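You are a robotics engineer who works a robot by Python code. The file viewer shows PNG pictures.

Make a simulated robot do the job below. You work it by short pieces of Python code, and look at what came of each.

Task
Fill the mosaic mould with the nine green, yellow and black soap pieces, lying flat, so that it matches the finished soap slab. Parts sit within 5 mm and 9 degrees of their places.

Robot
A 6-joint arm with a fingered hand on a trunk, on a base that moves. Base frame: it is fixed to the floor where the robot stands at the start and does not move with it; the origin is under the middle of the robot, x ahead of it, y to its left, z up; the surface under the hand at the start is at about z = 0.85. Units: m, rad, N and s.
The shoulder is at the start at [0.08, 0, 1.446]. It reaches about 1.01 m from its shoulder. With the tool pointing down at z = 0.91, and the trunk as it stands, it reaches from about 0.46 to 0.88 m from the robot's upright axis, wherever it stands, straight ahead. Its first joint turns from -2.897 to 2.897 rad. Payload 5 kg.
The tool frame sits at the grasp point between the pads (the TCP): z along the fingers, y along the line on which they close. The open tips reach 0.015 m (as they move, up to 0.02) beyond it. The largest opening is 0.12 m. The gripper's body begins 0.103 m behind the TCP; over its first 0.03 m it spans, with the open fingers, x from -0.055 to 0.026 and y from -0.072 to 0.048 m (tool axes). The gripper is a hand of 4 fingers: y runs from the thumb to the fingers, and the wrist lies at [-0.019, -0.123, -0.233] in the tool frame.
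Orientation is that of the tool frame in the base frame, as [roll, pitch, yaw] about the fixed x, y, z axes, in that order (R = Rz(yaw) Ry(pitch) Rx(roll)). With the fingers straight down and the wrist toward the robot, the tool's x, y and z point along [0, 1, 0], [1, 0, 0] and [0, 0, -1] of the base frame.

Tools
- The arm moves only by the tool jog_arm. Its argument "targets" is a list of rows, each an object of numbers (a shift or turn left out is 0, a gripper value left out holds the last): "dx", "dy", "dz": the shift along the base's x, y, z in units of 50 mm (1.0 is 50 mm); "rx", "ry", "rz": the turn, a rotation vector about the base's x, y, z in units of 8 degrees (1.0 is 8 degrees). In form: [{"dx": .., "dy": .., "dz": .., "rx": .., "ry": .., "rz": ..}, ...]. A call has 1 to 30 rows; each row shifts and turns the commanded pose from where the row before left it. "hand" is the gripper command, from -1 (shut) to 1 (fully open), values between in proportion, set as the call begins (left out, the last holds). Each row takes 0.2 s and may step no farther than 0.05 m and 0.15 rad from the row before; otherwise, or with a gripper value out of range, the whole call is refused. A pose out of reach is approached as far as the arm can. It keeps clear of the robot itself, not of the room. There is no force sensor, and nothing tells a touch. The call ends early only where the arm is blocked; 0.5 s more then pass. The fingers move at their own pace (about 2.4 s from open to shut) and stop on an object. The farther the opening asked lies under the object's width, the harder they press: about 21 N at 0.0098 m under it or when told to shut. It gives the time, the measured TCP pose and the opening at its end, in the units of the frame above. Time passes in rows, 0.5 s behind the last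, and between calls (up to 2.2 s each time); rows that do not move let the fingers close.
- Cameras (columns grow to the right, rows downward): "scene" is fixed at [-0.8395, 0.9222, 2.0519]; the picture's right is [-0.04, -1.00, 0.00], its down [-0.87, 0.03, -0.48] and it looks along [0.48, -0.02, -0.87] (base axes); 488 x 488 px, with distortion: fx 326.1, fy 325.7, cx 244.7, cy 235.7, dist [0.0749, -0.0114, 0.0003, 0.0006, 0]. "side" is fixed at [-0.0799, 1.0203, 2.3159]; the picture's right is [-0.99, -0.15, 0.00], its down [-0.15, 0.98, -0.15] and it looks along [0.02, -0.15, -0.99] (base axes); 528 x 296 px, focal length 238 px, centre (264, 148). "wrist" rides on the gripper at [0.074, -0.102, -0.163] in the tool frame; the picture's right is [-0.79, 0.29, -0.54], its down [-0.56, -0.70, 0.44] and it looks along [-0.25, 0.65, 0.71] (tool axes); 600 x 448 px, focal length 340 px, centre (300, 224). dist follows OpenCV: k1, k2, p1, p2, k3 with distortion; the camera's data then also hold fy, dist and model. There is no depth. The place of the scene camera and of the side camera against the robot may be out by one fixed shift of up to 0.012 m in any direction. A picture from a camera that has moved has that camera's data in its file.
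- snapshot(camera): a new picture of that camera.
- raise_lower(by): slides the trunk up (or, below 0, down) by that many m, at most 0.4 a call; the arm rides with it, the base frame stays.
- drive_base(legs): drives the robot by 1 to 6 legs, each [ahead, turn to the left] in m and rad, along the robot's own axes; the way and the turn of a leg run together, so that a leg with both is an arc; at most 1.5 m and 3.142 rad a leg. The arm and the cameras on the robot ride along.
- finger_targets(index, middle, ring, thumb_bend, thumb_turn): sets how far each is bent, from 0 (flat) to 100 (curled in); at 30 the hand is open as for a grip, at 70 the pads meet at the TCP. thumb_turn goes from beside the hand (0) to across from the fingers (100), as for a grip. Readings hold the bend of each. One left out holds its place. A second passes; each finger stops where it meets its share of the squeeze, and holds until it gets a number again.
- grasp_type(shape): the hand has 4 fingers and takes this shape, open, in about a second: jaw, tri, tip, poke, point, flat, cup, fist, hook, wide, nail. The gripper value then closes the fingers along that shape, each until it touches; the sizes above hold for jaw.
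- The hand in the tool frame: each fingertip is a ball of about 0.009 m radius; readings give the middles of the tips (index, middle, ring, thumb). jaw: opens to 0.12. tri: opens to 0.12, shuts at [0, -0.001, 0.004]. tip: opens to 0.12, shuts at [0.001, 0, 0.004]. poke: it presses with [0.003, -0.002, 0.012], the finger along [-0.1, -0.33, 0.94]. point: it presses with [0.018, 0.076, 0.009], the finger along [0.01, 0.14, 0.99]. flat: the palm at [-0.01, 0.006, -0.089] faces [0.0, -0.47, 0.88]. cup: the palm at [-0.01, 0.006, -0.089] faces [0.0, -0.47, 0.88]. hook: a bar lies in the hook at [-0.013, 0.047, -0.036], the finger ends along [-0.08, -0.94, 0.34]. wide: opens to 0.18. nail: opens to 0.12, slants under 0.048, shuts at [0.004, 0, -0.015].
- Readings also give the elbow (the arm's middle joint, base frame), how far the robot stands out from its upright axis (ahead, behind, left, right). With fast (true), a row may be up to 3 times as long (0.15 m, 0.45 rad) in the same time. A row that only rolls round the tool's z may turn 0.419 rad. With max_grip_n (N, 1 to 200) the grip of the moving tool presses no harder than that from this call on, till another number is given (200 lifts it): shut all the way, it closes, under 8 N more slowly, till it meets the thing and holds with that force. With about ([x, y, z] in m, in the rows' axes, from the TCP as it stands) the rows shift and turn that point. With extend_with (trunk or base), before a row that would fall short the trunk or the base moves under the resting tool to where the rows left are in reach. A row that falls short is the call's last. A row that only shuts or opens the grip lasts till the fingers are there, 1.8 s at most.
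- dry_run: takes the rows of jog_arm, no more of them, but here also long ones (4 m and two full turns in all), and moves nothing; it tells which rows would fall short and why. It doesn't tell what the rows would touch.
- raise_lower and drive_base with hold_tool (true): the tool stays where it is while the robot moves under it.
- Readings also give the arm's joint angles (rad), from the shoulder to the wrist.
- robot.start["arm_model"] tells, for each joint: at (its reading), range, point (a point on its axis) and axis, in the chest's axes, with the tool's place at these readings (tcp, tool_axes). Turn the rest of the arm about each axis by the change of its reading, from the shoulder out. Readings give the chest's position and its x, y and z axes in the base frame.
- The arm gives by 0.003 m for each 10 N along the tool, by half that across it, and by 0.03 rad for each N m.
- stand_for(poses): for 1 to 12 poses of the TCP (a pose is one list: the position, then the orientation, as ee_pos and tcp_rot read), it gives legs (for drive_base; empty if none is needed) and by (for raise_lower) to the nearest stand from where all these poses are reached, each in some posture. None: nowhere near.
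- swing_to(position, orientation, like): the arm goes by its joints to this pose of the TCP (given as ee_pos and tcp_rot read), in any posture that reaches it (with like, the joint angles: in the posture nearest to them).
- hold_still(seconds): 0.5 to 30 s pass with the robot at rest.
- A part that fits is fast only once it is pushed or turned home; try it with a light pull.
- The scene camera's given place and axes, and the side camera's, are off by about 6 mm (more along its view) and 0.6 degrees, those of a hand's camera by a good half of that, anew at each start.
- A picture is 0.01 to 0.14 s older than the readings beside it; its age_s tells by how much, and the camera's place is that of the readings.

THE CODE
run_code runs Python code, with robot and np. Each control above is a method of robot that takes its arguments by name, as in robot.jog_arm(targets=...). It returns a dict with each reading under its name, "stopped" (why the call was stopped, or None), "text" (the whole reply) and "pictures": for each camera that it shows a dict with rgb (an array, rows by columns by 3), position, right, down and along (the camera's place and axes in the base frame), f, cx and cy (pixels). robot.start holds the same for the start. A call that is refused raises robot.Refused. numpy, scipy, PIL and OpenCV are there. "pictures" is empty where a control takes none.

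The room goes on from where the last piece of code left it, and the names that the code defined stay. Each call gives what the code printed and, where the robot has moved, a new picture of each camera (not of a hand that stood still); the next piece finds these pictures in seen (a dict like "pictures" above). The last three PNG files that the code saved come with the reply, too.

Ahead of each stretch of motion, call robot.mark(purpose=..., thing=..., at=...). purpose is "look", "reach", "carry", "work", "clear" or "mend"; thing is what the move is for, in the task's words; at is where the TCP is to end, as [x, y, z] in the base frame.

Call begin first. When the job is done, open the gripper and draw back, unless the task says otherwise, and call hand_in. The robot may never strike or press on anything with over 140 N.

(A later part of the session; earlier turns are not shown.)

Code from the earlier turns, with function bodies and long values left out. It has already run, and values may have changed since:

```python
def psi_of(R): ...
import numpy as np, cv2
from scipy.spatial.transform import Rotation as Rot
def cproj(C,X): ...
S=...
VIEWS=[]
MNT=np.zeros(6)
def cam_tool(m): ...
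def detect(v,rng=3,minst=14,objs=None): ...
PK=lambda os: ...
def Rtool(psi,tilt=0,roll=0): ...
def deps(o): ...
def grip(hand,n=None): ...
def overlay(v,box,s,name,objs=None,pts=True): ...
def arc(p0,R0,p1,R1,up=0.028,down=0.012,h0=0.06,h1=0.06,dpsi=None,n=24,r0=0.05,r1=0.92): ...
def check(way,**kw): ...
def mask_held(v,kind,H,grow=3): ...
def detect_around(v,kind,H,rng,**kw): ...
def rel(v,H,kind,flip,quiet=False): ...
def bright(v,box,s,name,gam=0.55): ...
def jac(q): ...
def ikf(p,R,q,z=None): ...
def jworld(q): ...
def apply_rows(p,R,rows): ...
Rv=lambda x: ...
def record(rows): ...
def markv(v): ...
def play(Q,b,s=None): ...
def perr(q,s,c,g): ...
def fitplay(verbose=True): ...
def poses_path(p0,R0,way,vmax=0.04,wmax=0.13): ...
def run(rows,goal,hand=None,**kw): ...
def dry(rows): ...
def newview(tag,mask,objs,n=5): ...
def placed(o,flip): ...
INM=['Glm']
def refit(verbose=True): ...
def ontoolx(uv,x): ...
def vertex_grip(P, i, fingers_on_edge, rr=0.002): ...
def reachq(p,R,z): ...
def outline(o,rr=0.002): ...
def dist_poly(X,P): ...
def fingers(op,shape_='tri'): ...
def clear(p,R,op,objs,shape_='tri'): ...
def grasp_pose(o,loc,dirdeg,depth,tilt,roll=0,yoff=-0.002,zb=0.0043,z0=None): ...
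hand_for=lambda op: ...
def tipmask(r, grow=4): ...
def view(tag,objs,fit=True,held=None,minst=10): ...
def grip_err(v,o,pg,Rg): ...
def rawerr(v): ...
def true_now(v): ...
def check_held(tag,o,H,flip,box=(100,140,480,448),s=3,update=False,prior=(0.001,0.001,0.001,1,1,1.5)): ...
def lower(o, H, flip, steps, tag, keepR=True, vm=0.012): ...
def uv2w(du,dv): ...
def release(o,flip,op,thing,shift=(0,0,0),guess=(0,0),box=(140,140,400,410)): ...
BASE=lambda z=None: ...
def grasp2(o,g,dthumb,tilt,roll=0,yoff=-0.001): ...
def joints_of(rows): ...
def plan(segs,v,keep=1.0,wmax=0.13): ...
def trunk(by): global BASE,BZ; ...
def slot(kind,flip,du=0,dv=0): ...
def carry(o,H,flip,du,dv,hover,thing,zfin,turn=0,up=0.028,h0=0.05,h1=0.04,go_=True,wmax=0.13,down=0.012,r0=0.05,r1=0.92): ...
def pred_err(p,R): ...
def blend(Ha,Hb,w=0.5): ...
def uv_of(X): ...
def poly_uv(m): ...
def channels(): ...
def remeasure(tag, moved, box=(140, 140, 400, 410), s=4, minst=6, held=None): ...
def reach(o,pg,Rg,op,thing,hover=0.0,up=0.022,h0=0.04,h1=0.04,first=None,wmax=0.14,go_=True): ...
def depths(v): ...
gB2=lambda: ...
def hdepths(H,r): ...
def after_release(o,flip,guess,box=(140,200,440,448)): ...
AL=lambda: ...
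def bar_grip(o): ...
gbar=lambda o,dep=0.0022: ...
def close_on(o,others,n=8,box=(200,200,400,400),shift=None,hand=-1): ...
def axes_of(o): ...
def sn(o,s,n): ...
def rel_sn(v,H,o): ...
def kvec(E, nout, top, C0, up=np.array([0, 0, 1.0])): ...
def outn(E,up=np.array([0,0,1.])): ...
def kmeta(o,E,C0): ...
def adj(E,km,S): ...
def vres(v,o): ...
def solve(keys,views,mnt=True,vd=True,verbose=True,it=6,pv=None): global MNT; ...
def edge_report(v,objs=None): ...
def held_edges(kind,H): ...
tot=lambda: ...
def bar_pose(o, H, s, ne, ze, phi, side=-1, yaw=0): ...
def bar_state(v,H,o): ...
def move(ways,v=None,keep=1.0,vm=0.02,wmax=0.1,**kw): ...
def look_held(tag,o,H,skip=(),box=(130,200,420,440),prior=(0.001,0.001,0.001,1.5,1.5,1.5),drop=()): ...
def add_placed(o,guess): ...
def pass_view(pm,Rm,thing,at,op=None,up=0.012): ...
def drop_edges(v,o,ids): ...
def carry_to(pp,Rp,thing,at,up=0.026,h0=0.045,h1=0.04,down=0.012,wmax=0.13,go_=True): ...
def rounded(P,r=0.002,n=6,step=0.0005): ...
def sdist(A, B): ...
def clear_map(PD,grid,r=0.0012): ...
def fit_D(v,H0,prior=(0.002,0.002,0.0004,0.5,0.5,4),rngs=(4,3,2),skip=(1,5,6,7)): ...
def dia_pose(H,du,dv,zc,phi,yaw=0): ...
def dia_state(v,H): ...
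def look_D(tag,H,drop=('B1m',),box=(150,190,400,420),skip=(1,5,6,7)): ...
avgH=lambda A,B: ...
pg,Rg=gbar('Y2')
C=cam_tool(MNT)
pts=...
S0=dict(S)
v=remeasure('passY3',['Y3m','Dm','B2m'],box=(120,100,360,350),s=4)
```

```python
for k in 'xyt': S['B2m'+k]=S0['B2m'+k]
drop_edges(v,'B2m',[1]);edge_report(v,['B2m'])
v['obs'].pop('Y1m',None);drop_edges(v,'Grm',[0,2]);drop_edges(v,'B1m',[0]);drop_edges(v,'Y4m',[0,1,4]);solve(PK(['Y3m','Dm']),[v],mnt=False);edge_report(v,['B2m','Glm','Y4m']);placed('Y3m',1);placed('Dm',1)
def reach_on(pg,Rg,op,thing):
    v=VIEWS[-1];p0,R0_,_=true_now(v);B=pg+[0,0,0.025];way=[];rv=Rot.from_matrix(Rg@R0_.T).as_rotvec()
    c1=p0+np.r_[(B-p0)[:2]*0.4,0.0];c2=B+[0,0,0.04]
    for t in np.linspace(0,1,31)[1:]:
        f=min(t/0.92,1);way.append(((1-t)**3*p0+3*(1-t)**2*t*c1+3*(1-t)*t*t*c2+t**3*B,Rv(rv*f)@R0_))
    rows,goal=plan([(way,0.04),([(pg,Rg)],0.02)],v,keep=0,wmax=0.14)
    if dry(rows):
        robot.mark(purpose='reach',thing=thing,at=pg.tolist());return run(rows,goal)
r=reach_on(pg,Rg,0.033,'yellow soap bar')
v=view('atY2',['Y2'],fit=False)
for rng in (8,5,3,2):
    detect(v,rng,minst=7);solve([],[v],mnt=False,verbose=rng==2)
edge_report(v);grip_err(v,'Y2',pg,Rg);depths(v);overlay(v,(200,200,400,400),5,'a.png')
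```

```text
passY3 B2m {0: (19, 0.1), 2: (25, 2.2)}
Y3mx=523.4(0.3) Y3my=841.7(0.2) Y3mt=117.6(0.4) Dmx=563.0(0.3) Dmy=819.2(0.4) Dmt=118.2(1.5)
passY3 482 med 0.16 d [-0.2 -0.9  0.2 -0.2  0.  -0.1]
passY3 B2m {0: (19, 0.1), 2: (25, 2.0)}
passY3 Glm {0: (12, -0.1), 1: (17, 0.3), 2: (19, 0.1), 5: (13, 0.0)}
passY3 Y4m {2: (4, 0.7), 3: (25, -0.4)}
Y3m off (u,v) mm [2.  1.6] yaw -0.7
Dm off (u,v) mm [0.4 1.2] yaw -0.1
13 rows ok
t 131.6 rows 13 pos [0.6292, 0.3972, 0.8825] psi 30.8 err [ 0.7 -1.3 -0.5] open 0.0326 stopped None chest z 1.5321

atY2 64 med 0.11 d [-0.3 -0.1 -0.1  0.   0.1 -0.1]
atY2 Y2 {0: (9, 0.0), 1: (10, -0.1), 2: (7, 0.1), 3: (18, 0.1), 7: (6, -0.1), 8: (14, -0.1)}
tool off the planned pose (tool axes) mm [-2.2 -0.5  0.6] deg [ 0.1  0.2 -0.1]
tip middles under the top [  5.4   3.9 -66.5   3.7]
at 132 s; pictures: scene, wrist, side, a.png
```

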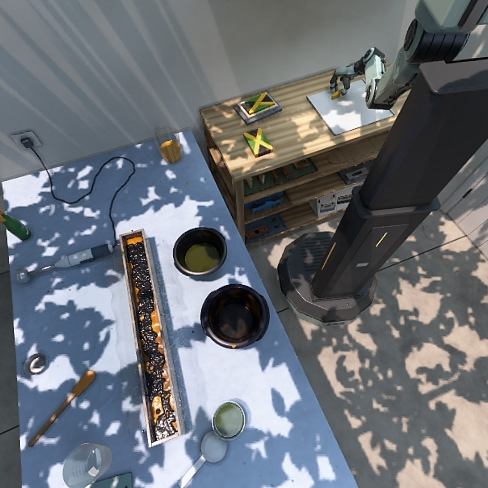

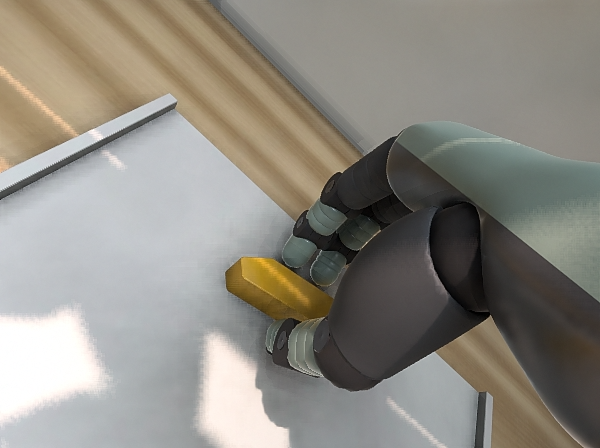

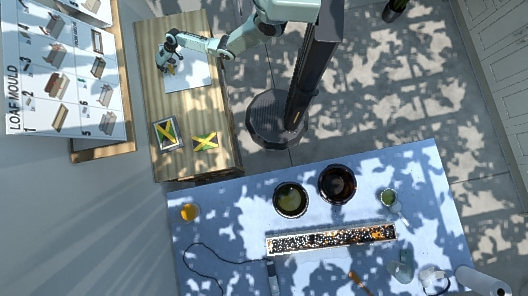

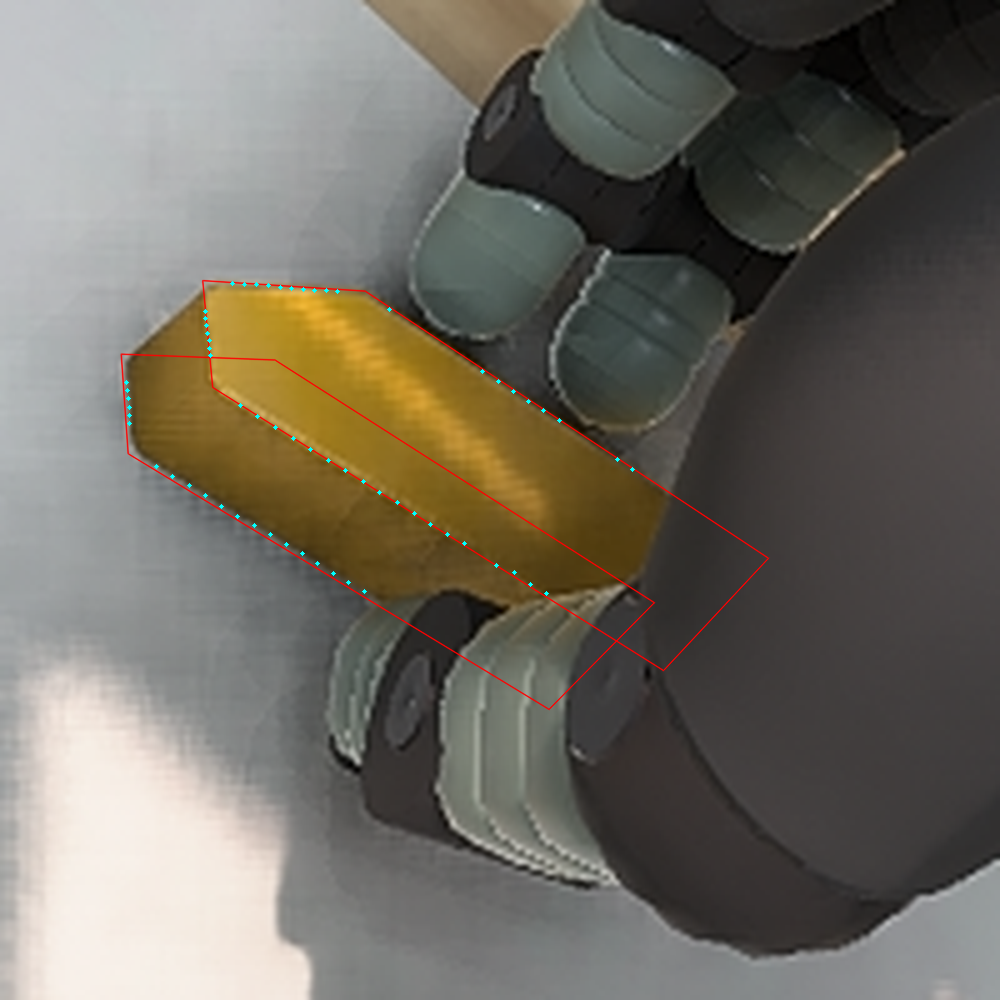

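```python
o='Y2'
H=close_on('Y2',[],shift=None)
print(H)
```

```text
t 133.3 pos [0.6293, 0.3972, 0.8823] open 0.0165 bend [64.0, 64.0, 99.0, 65.0, 100.0] tips [[0.0106, 0.0176, 0.0049], [-0.0111, 0.0178, 0.004], [-0.033, -0.0079, -0.0726], [-0.0008, -0.0179, 0.0046]] stopped None
held: change mm [-0.2  0.1  0. ] deg [0.1 0.  1.7] sd [0.3 0.3 0.4 0.4 0.4 0.7] in tool [ 1.9 -0.   0.2] edges [ 1 12  8 14  0  0  0  8 15] med 0.07
depths [  4.7   3.9 -72.6   4.4]
(array([ 0.0019, -0.    ,  0.0002]), array([[ 0.8376, -0.5462,  0.0046],
       [-0.5462, -0.8376, -0.0013],
       [ 0.0045, -0.0014, -1.    ]]))
at 133 s; pictures: scene, wrist, side, a.png
```

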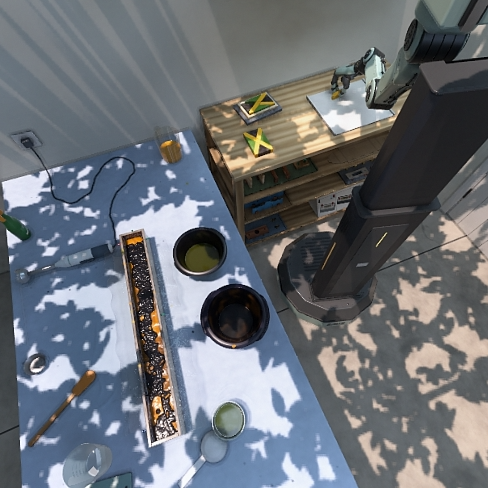

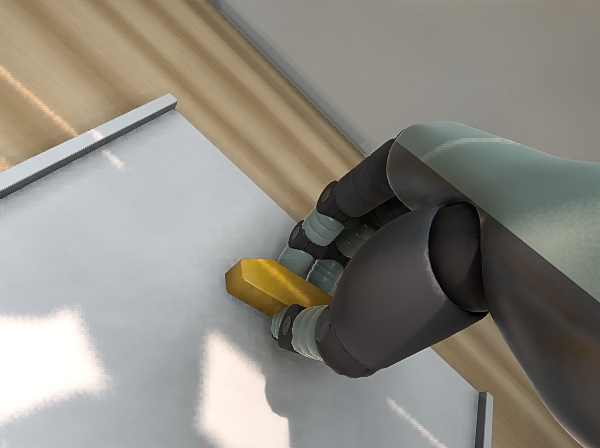

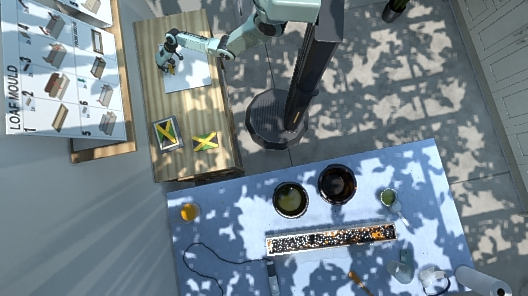

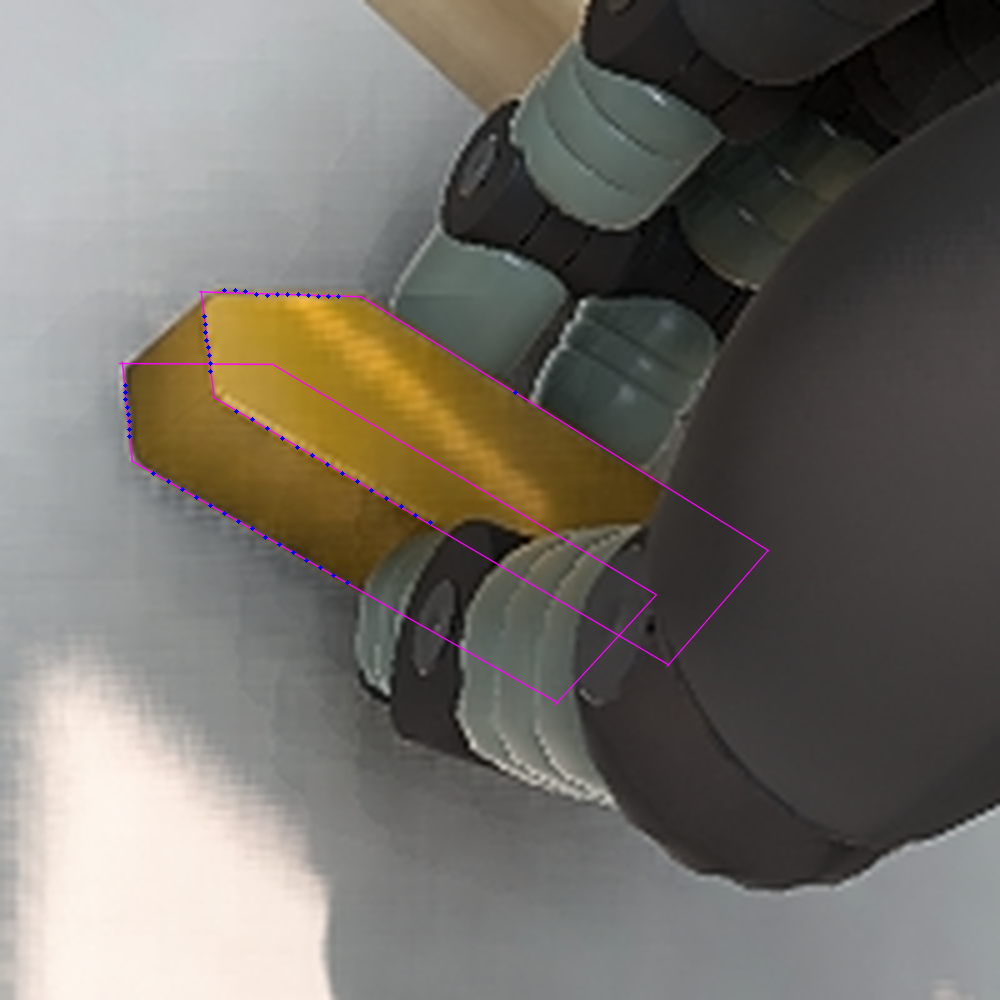

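```python
pp,Rp=bar_pose(o,H,0.0025,-0.0082,0.033,13);pf,Rf=bar_pose(o,H,-0.001,-0.0106,0.016,0)
r=carry_to(pp,Rp,'yellow soap bar',pf,up=0.024,h0=0.05,h1=0.035)
v,H2=look_held('hovY2',o,H,box=(130,190,420,448),drop=('B1m','Y1m'))
print('as gripped');bar_state(v,H,o);print('as seen');bar_state(v,H2,o);print(r['fingertips']);edge_report(v)
```

```text
turn -36 elbow min 0.75 wrist min -1.089
15 rows ok
t 136.8 rows 15 pos [0.5622, 0.8663, 0.9246] psi -4.7 err [ 1.1 -0.4 -2.2] open 0.0165 stopped None chest z 1.5335

hovY2 230 med 0.42 d [ 0.1 -0.5 -0.9 -0.1 -0.3 -0.5]
held: change mm [ 0.2 -0.1  0.1] deg [ 1.4  0.5 -0.4] sd [0.4 0.3 0.9 0.7 0.6 0.7] in tool [ 2.2 -0.   0.1] edges [ 0 13  8 14  0  0  0  7 15] med 0.10
as gripped
foot corners (s,n,z): [[8.7, 12.7, 34.6], [71.2, 12.6, 34.7], [88.7, 2.1, 32.4], [82.2, -8.0, 30.0], [19.5, -7.9, 29.9]] 
  along 1.4 wall gaps u,v 1.2 -1.5 tips over floor [ 54.9  55.5 128.9  48.9]
as seen
foot corners (s,n,z): [[8.4, 11.9, 35.1], [70.9, 12.5, 34.1], [88.4, 2.2, 31.7], [82.1, -8.1, 29.6], [19.3, -8.7, 30.5]] 
  along 1.1 wall gaps u,v 1.4 -1.4 tips over floor [ 54.9  55.5 128.9  48.9]
[[0.0106, 0.0176, 0.0049], [-0.0111, 0.0178, 0.004], [-0.0327, -0.005, -0.0768], [-0.0007, -0.0184, 0.0027]]
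hovY2 mould {1: (1, -0.1), 2: (23, 0.2), 4: (3, 0.0), 5: (3, 0.2), 6: (20, 0.2), 7: (8, -0.8), 9: (3, 0.0), 14: (20, -0.1), 16: (3, -0.3), 17: (6, -0.3), 18: (17, 0.8)}
hovY2 Glm {5: (8, -0.6)}
hovY2 Grm {0: (5, 2.0)}
hovY2 B2m {0: (15, 0.3), 1: (24, -0.2), 2: (18, -0.4)}
hovY2 Y4m {0: (6, 0.5), 2: (6, 0.5)}
hovY2 Y3m {0: (17, -0.9), 1: (9, -1.3), 3: (15, 0.5)}
at 137 s; pictures: scene, wrist, side, a.png, b.png
```

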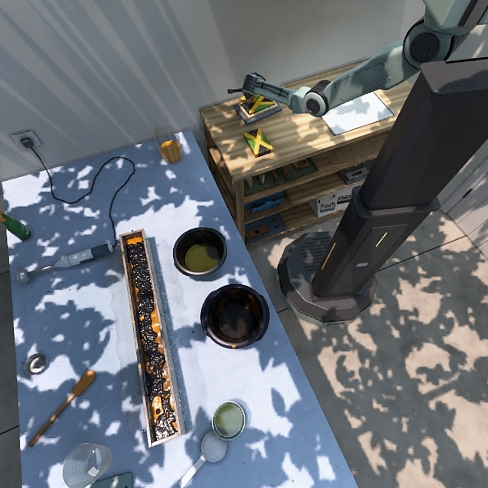

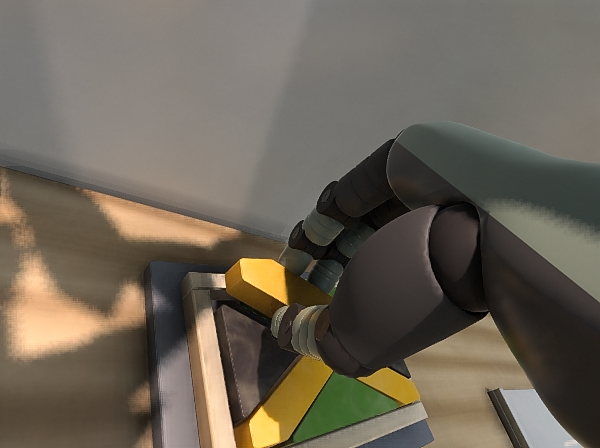

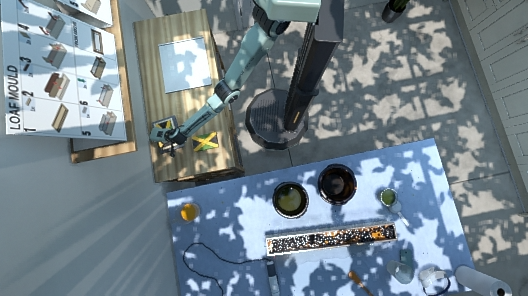

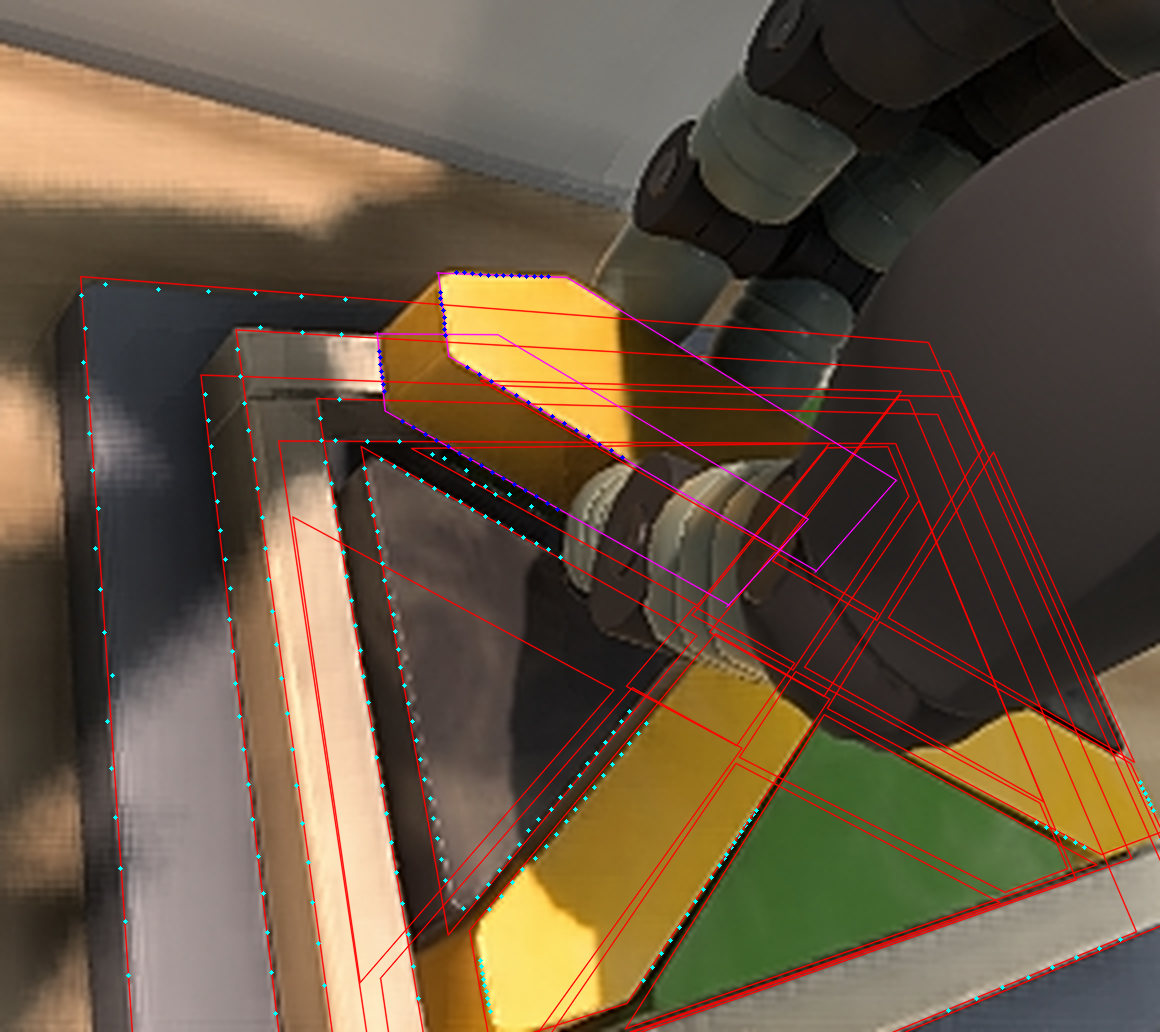

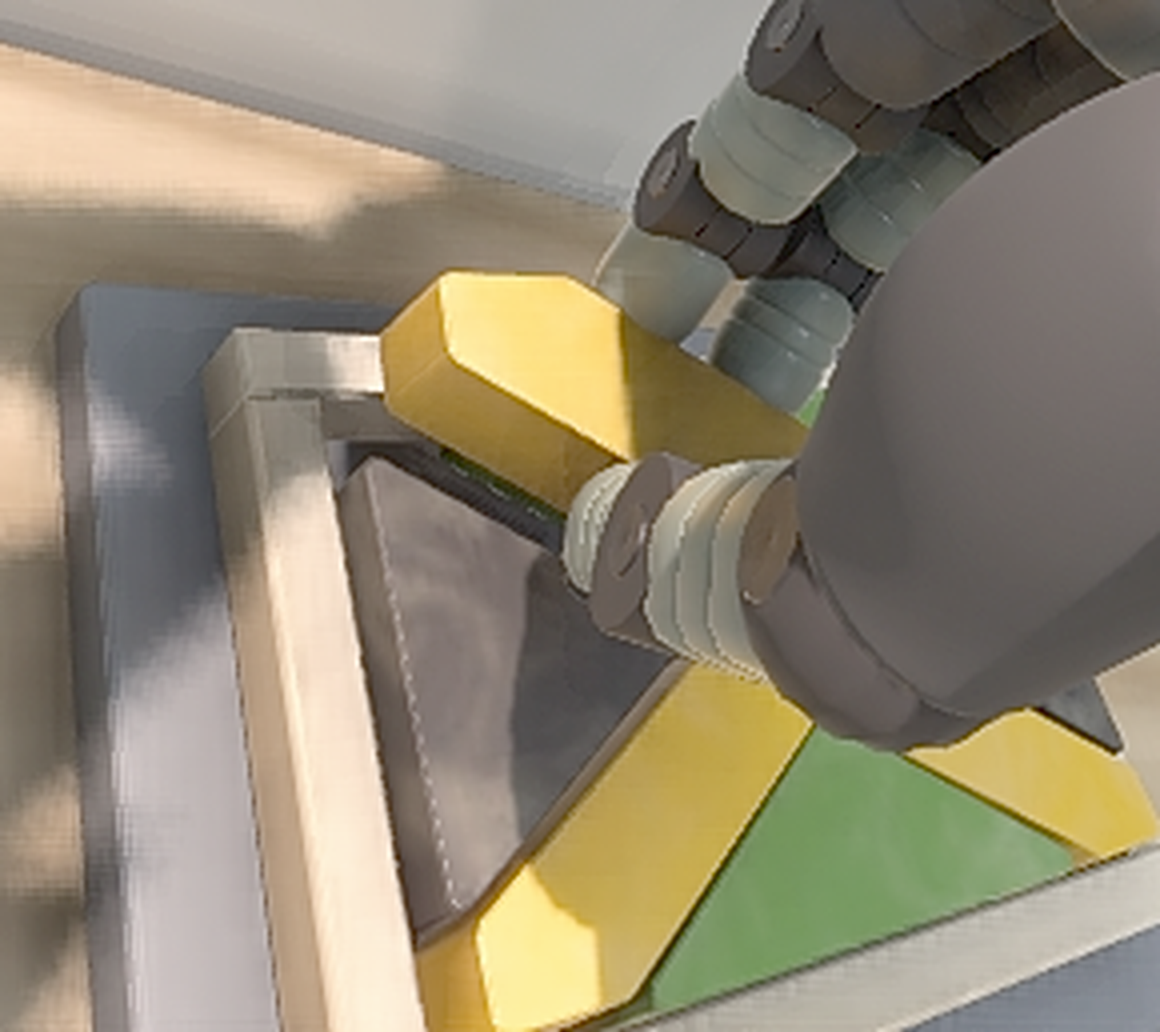

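```python
for m in ('Y3m','Grm','Y4m','Dm'): v['obs'].pop(m,None)
solve([],[v],mnt=False);H=avgH(H,H2);bar_state(v,H,o)
r=move([bar_pose(o,H,0.0024,-0.0082,0.0210,13)],vm=0.012)
v,H2=look_held('inY2',o,H,box=(130,190,420,448),drop=('B1m','Y1m','Y3m','Grm','Y4m','Dm','Glm'),skip=(8,));v['touch']=True
print('as gripped');bar_state(v,H,o);print('as seen');bar_state(v,H2,o);print(r['fingertips']);edge_report(v)
```

```text
hovY2 172 med 0.25 d [-0.3 -0.5 -0.5  0.  -0.1 -0.5]
foot corners (s,n,z): [[8.6, 12.0, 35.2], [71.1, 12.2, 34.8], [88.5, 1.8, 32.4], [82.1, -8.4, 30.2], [19.3, -8.6, 30.6]] 
  along 1.2 wall gaps u,v 1.2 -1.1 tips over floor [ 55.3  55.9 129.3  49.3]
t 137.4 rows 1 pos [0.5608, 0.867, 0.9158] psi -4.7 err [-0.3  0.5  1.1] open 0.0165 stopped None chest z 1.5335

inY2 145 med 0.25 d [ 0.3 -0.9  0.1  0.  -0.1 -0.4]
held: change mm [ 0.  -0.2  0. ] deg [0.3 0.3 0. ] sd [0.4 0.4 0.9 1.1 0.7 0.8] in tool [2.2 0.1 0.2] edges [ 0 13  8 14  0  0  0  7] med 0.09
as gripped
foot corners (s,n,z): [[10.2, 12.2, 26.8], [72.7, 12.4, 26.4], [90.1, 2.0, 23.9], [83.8, -8.2, 21.6], [21.0, -8.4, 22.0]] 
  along 2.8 wall gaps u,v -0.1 -2.2 tips over floor [ 46.9  47.5 120.6  40.6]
as seen
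foot corners (s,n,z): [[10.1, 12.2, 27.1], [72.6, 12.5, 26.3], [90.1, 2.1, 23.7], [83.7, -8.1, 21.4], [20.9, -8.3, 22.2]] 
  along 2.8 wall gaps u,v 0.0 -2.2 tips over floor [ 46.9  47.5 120.6  40.6]
[[0.0106, 0.0176, 0.0049], [-0.0111, 0.0178, 0.004], [-0.0327, -0.005, -0.0768], [-0.0007, -0.0184, 0.0027]]
inY2 mould {2: (23, 0.1), 4: (3, 0.5), 5: (2, 0.8), 6: (20, 0.3), 7: (9, -0.2), 9: (1, 0.3), 14: (20, 0.1), 16: (3, 0.0), 17: (6, -0.3), 18: (17, 0.8)}
inY2 B2m {1: (25, -0.4), 2: (16, 0.1)}
at 137 s; pictures: scene, wrist, side, a.png, b.png
```

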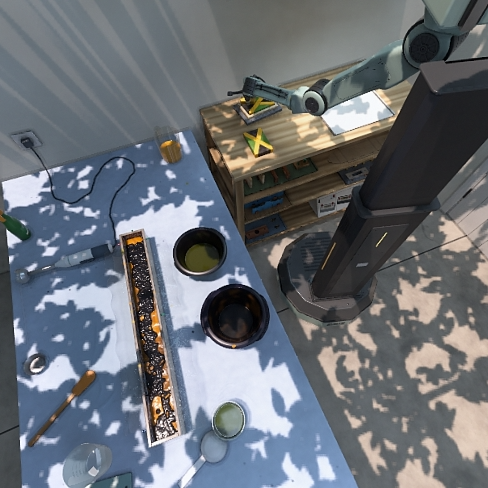

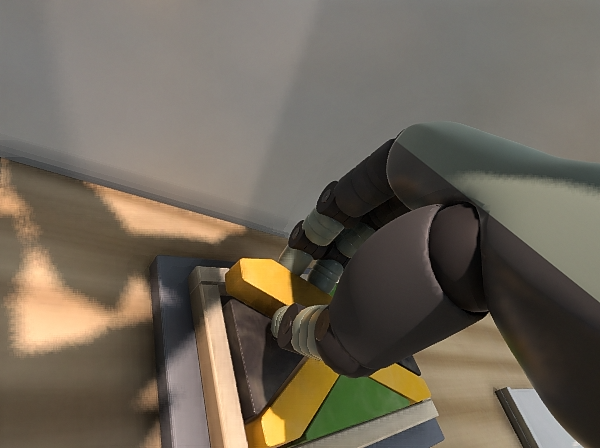

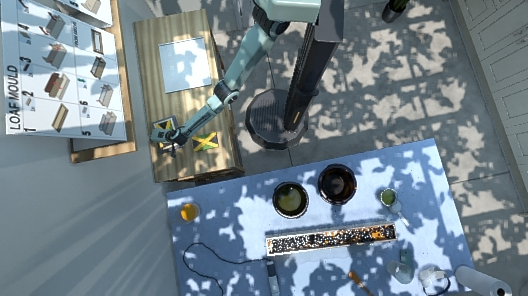

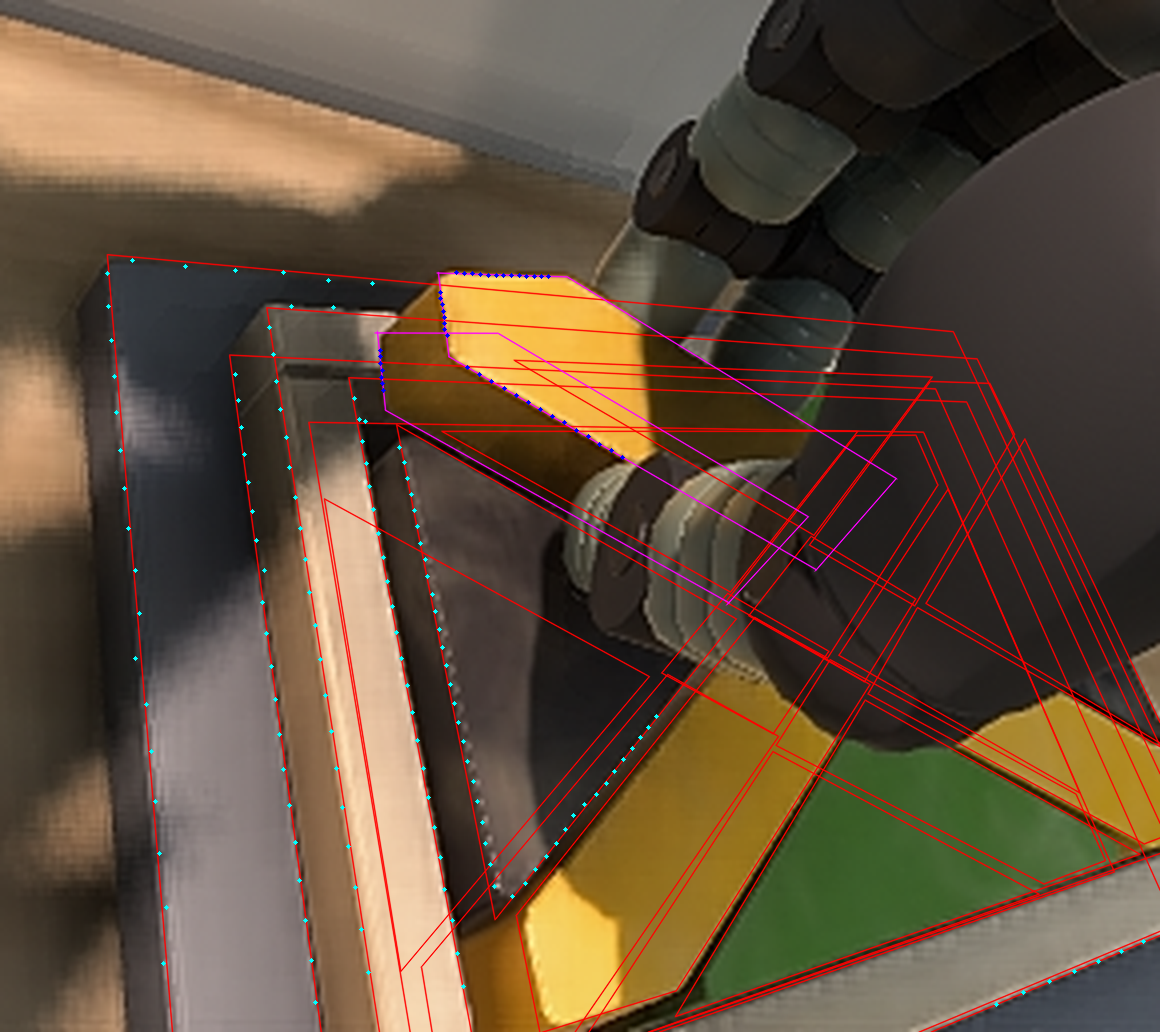

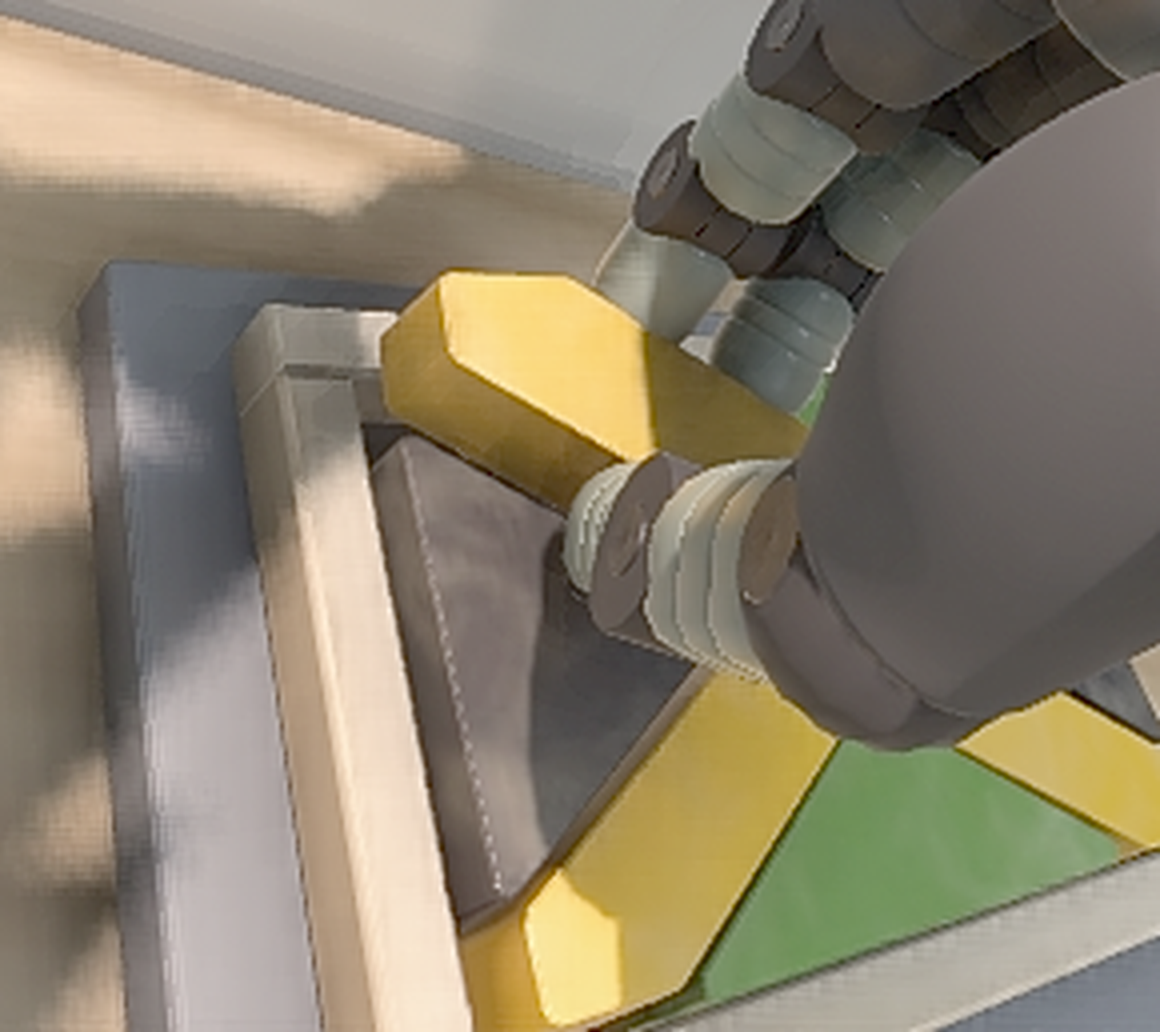

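```python
H=avgH(H,H2)
r=move([bar_pose(o,H,0.0014,-0.0112,0.0205,12.5),bar_pose(o,H,0.0010,-0.0117,0.0196,6),bar_pose(o,H,0.0006,-0.0114,0.0175,0)],vm=0.012)
v,H2=look_held('lvY2',o,H,box=(130,190,420,448),drop=('B1m','Y1m','Y3m','Grm','Y4m','Dm','Glm','B2m'),skip=(8,));v['touch']=True
print('as gripped');bar_state(v,H,o);print('as seen');bar_state(v,H2,o);print(r['fingertips']);edge_report(v)
```

```text
t 139.3 rows 7 pos [0.5633, 0.8653, 0.9106] psi -4.6 err [-0.   0.8  1.2] open 0.0165 stopped None chest z 1.5336

lvY2 134 med 0.25 d [-0.7 -0.3 -0.1  0.2  0.1 -0.9]
held: change mm [ 0.1 -0.  -0. ] deg [-0.   0.3  0.1] sd [0.4 0.4 0.9 1.1 0.6 0.8] in tool [2.2 0.  0.2] edges [ 1 13  8 14  0  0  0  8] med 0.06
as gripped
foot corners (s,n,z): [[8.0, 9.2, 18.7], [70.5, 9.1, 18.7], [87.9, -1.6, 18.7], [81.5, -12.0, 18.7], [18.7, -12.0, 18.8]] 
  along 0.6 wall gaps u,v -0.1 2.0 tips over floor [ 38.   38.5 118.8  39.8]
as seen
foot corners (s,n,z): [[8.0, 9.3, 18.9], [70.5, 9.2, 18.6], [87.9, -1.6, 18.5], [81.5, -12.0, 18.5], [18.7, -11.9, 18.8]] 
  along 0.6 wall gaps u,v -0.1 2.0 tips over floor [ 38.   38.5 118.8  39.8]
[[0.0106, 0.0176, 0.0049], [-0.0111, 0.0178, 0.004], [-0.0327, -0.005, -0.0768], [-0.0007, -0.0184, 0.0027]]
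lvY2 mould {2: (22, 0.2), 3: (2, 0.6), 4: (6, 0.3), 5: (3, 0.1), 6: (21, -0.2), 7: (15, -0.1), 11: (2, 0.9), 14: (21, -0.2), 16: (7, 1.4), 17: (10, -0.1), 18: (19, 0.4), 19: (6, -0.8)}
at 139 s; pictures: scene, wrist, side, a.png, b.png
```

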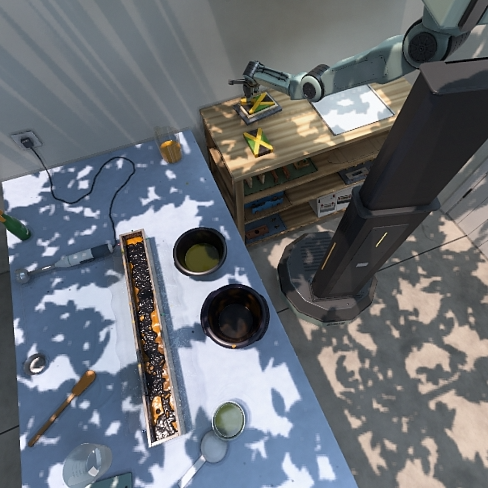

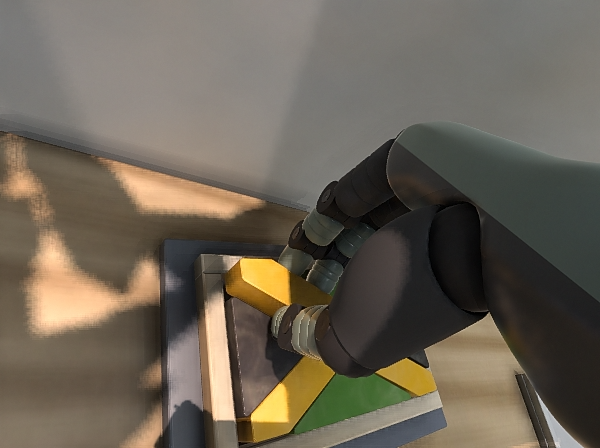

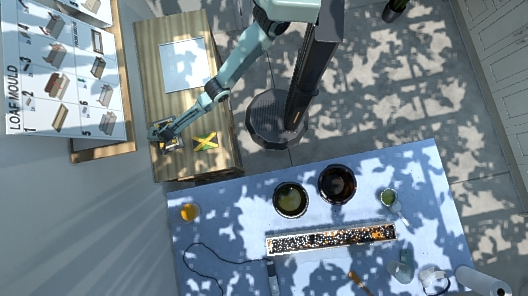

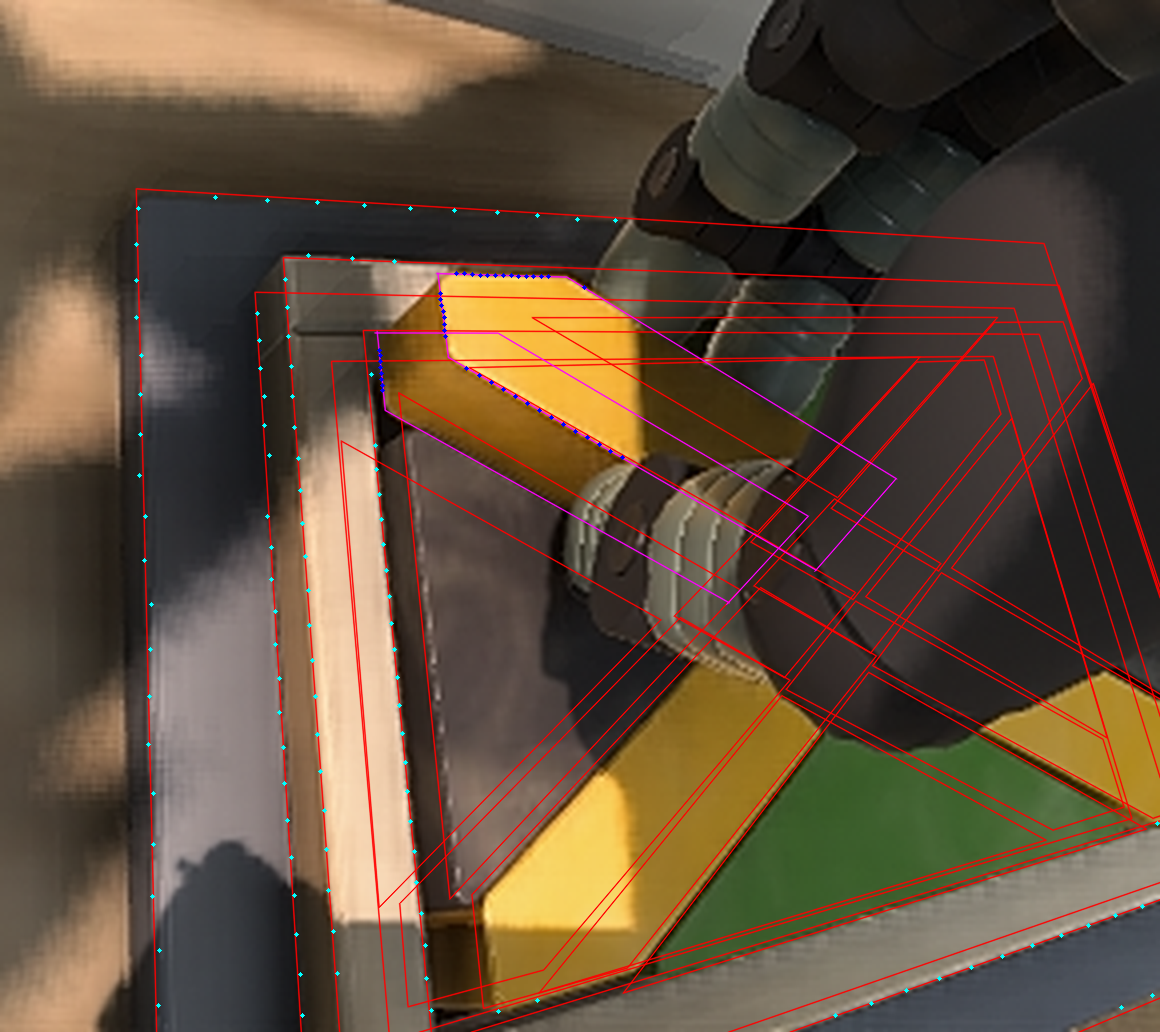

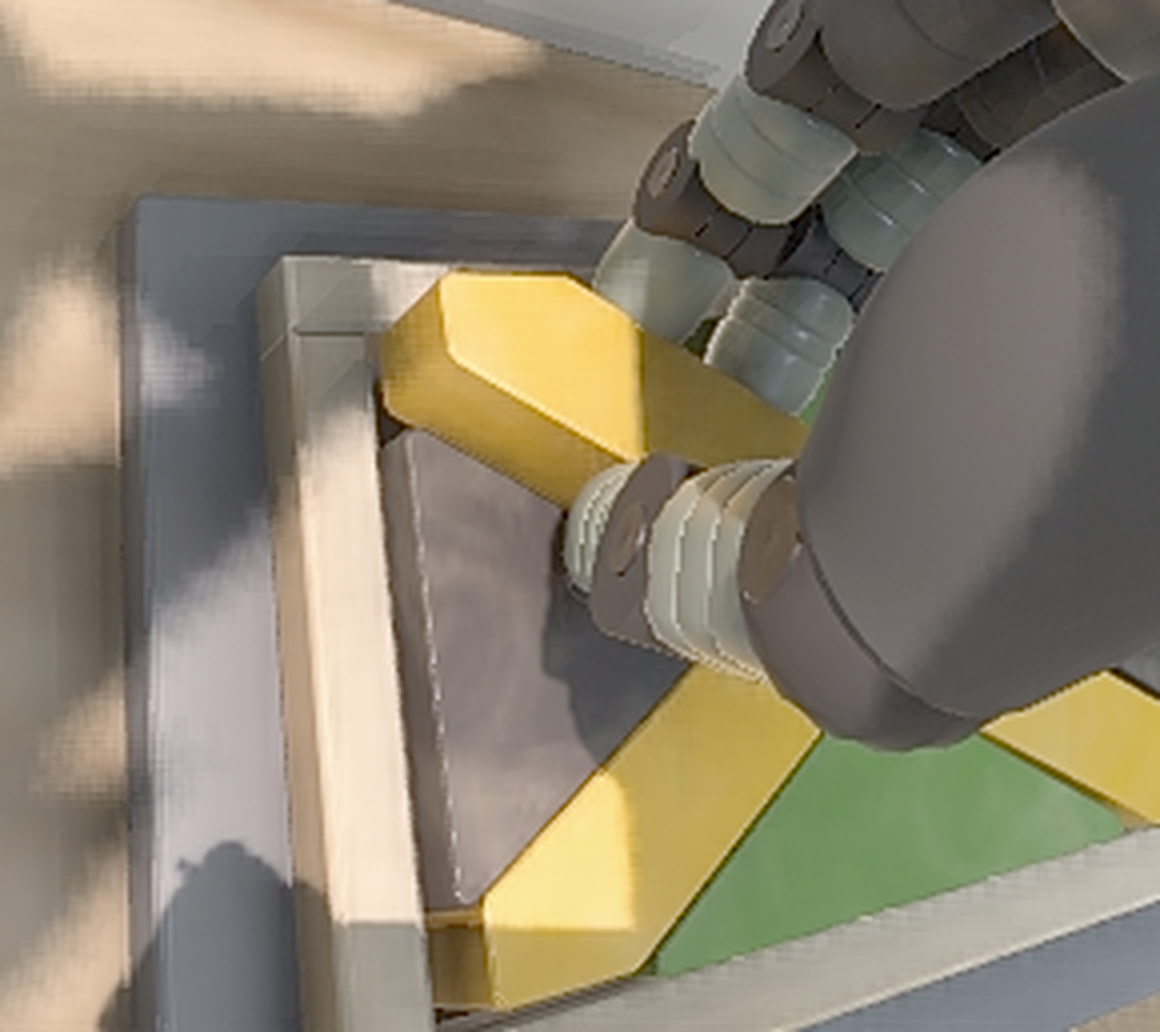

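```python
r=move([bar_pose(o,H,-0.0010,-0.0108,0.0160,0)],vm=0.012)
v,H2=look_held('dnY2',o,H,box=(130,190,420,448),drop=('B1m','Y1m','Y3m','Grm','Y4m','Dm','Glm','B2m'),skip=(8,));v['touch']=True
print('as gripped');bar_state(v,H,o);print('as seen');bar_state(v,H2,o);print(r['fingertips']);edge_report(v)
```

```text
t 139.9 rows 1 pos [0.5657, 0.8623, 0.9076] psi -4.5 err [ 1.9 -0.6 -0.3] open 0.0165 stopped None chest z 1.5336

dnY2 139 med 0.24 d [-1.4  0.1  0.2 -0.   0.2 -0.9]
held: change mm [ 0.1 -0.  -0. ] deg [-0.   0.4 -0. ] sd [0.4 0.4 0.9 1.1 0.6 0.8] in tool [2.2 0.  0.2] edges [ 1 13  8 14  0  0  0  8] med 0.05
as gripped
foot corners (s,n,z): [[5.7, 10.7, 16.0], [68.2, 10.7, 16.1], [85.6, 0.0, 16.1], [79.2, -10.4, 16.1], [16.4, -10.4, 16.1]] 
  along -1.7 wall gaps u,v 2.7 1.9 tips over floor [ 35.4  35.8 116.1  37.2]
as seen
foot corners (s,n,z): [[5.6, 10.8, 16.2], [68.1, 10.8, 16.0], [85.6, 0.1, 15.9], [79.2, -10.3, 15.9], [16.4, -10.3, 16.2]] 
  along -1.7 wall gaps u,v 2.8 1.8 tips over floor [ 35.4  35.8 116.1  37.2]
[[0.0106, 0.0176, 0.0049], [-0.0111, 0.0178, 0.004], [-0.0327, -0.005, -0.0768], [-0.0007, -0.0184, 0.0027]]
dnY2 mould {2: (24, 0.2), 3: (2, 0.5), 4: (6, -0.0), 5: (8, 0.2), 6: (21, -0.2), 7: (14, -0.2), 11: (2, 0.7), 14: (21, -0.2), 16: (7, 1.2), 17: (10, -0.3), 18: (19, 0.2), 19: (5, -1.0)}
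at 140 s; pictures: scene, wrist, side, a.png, b.png
```

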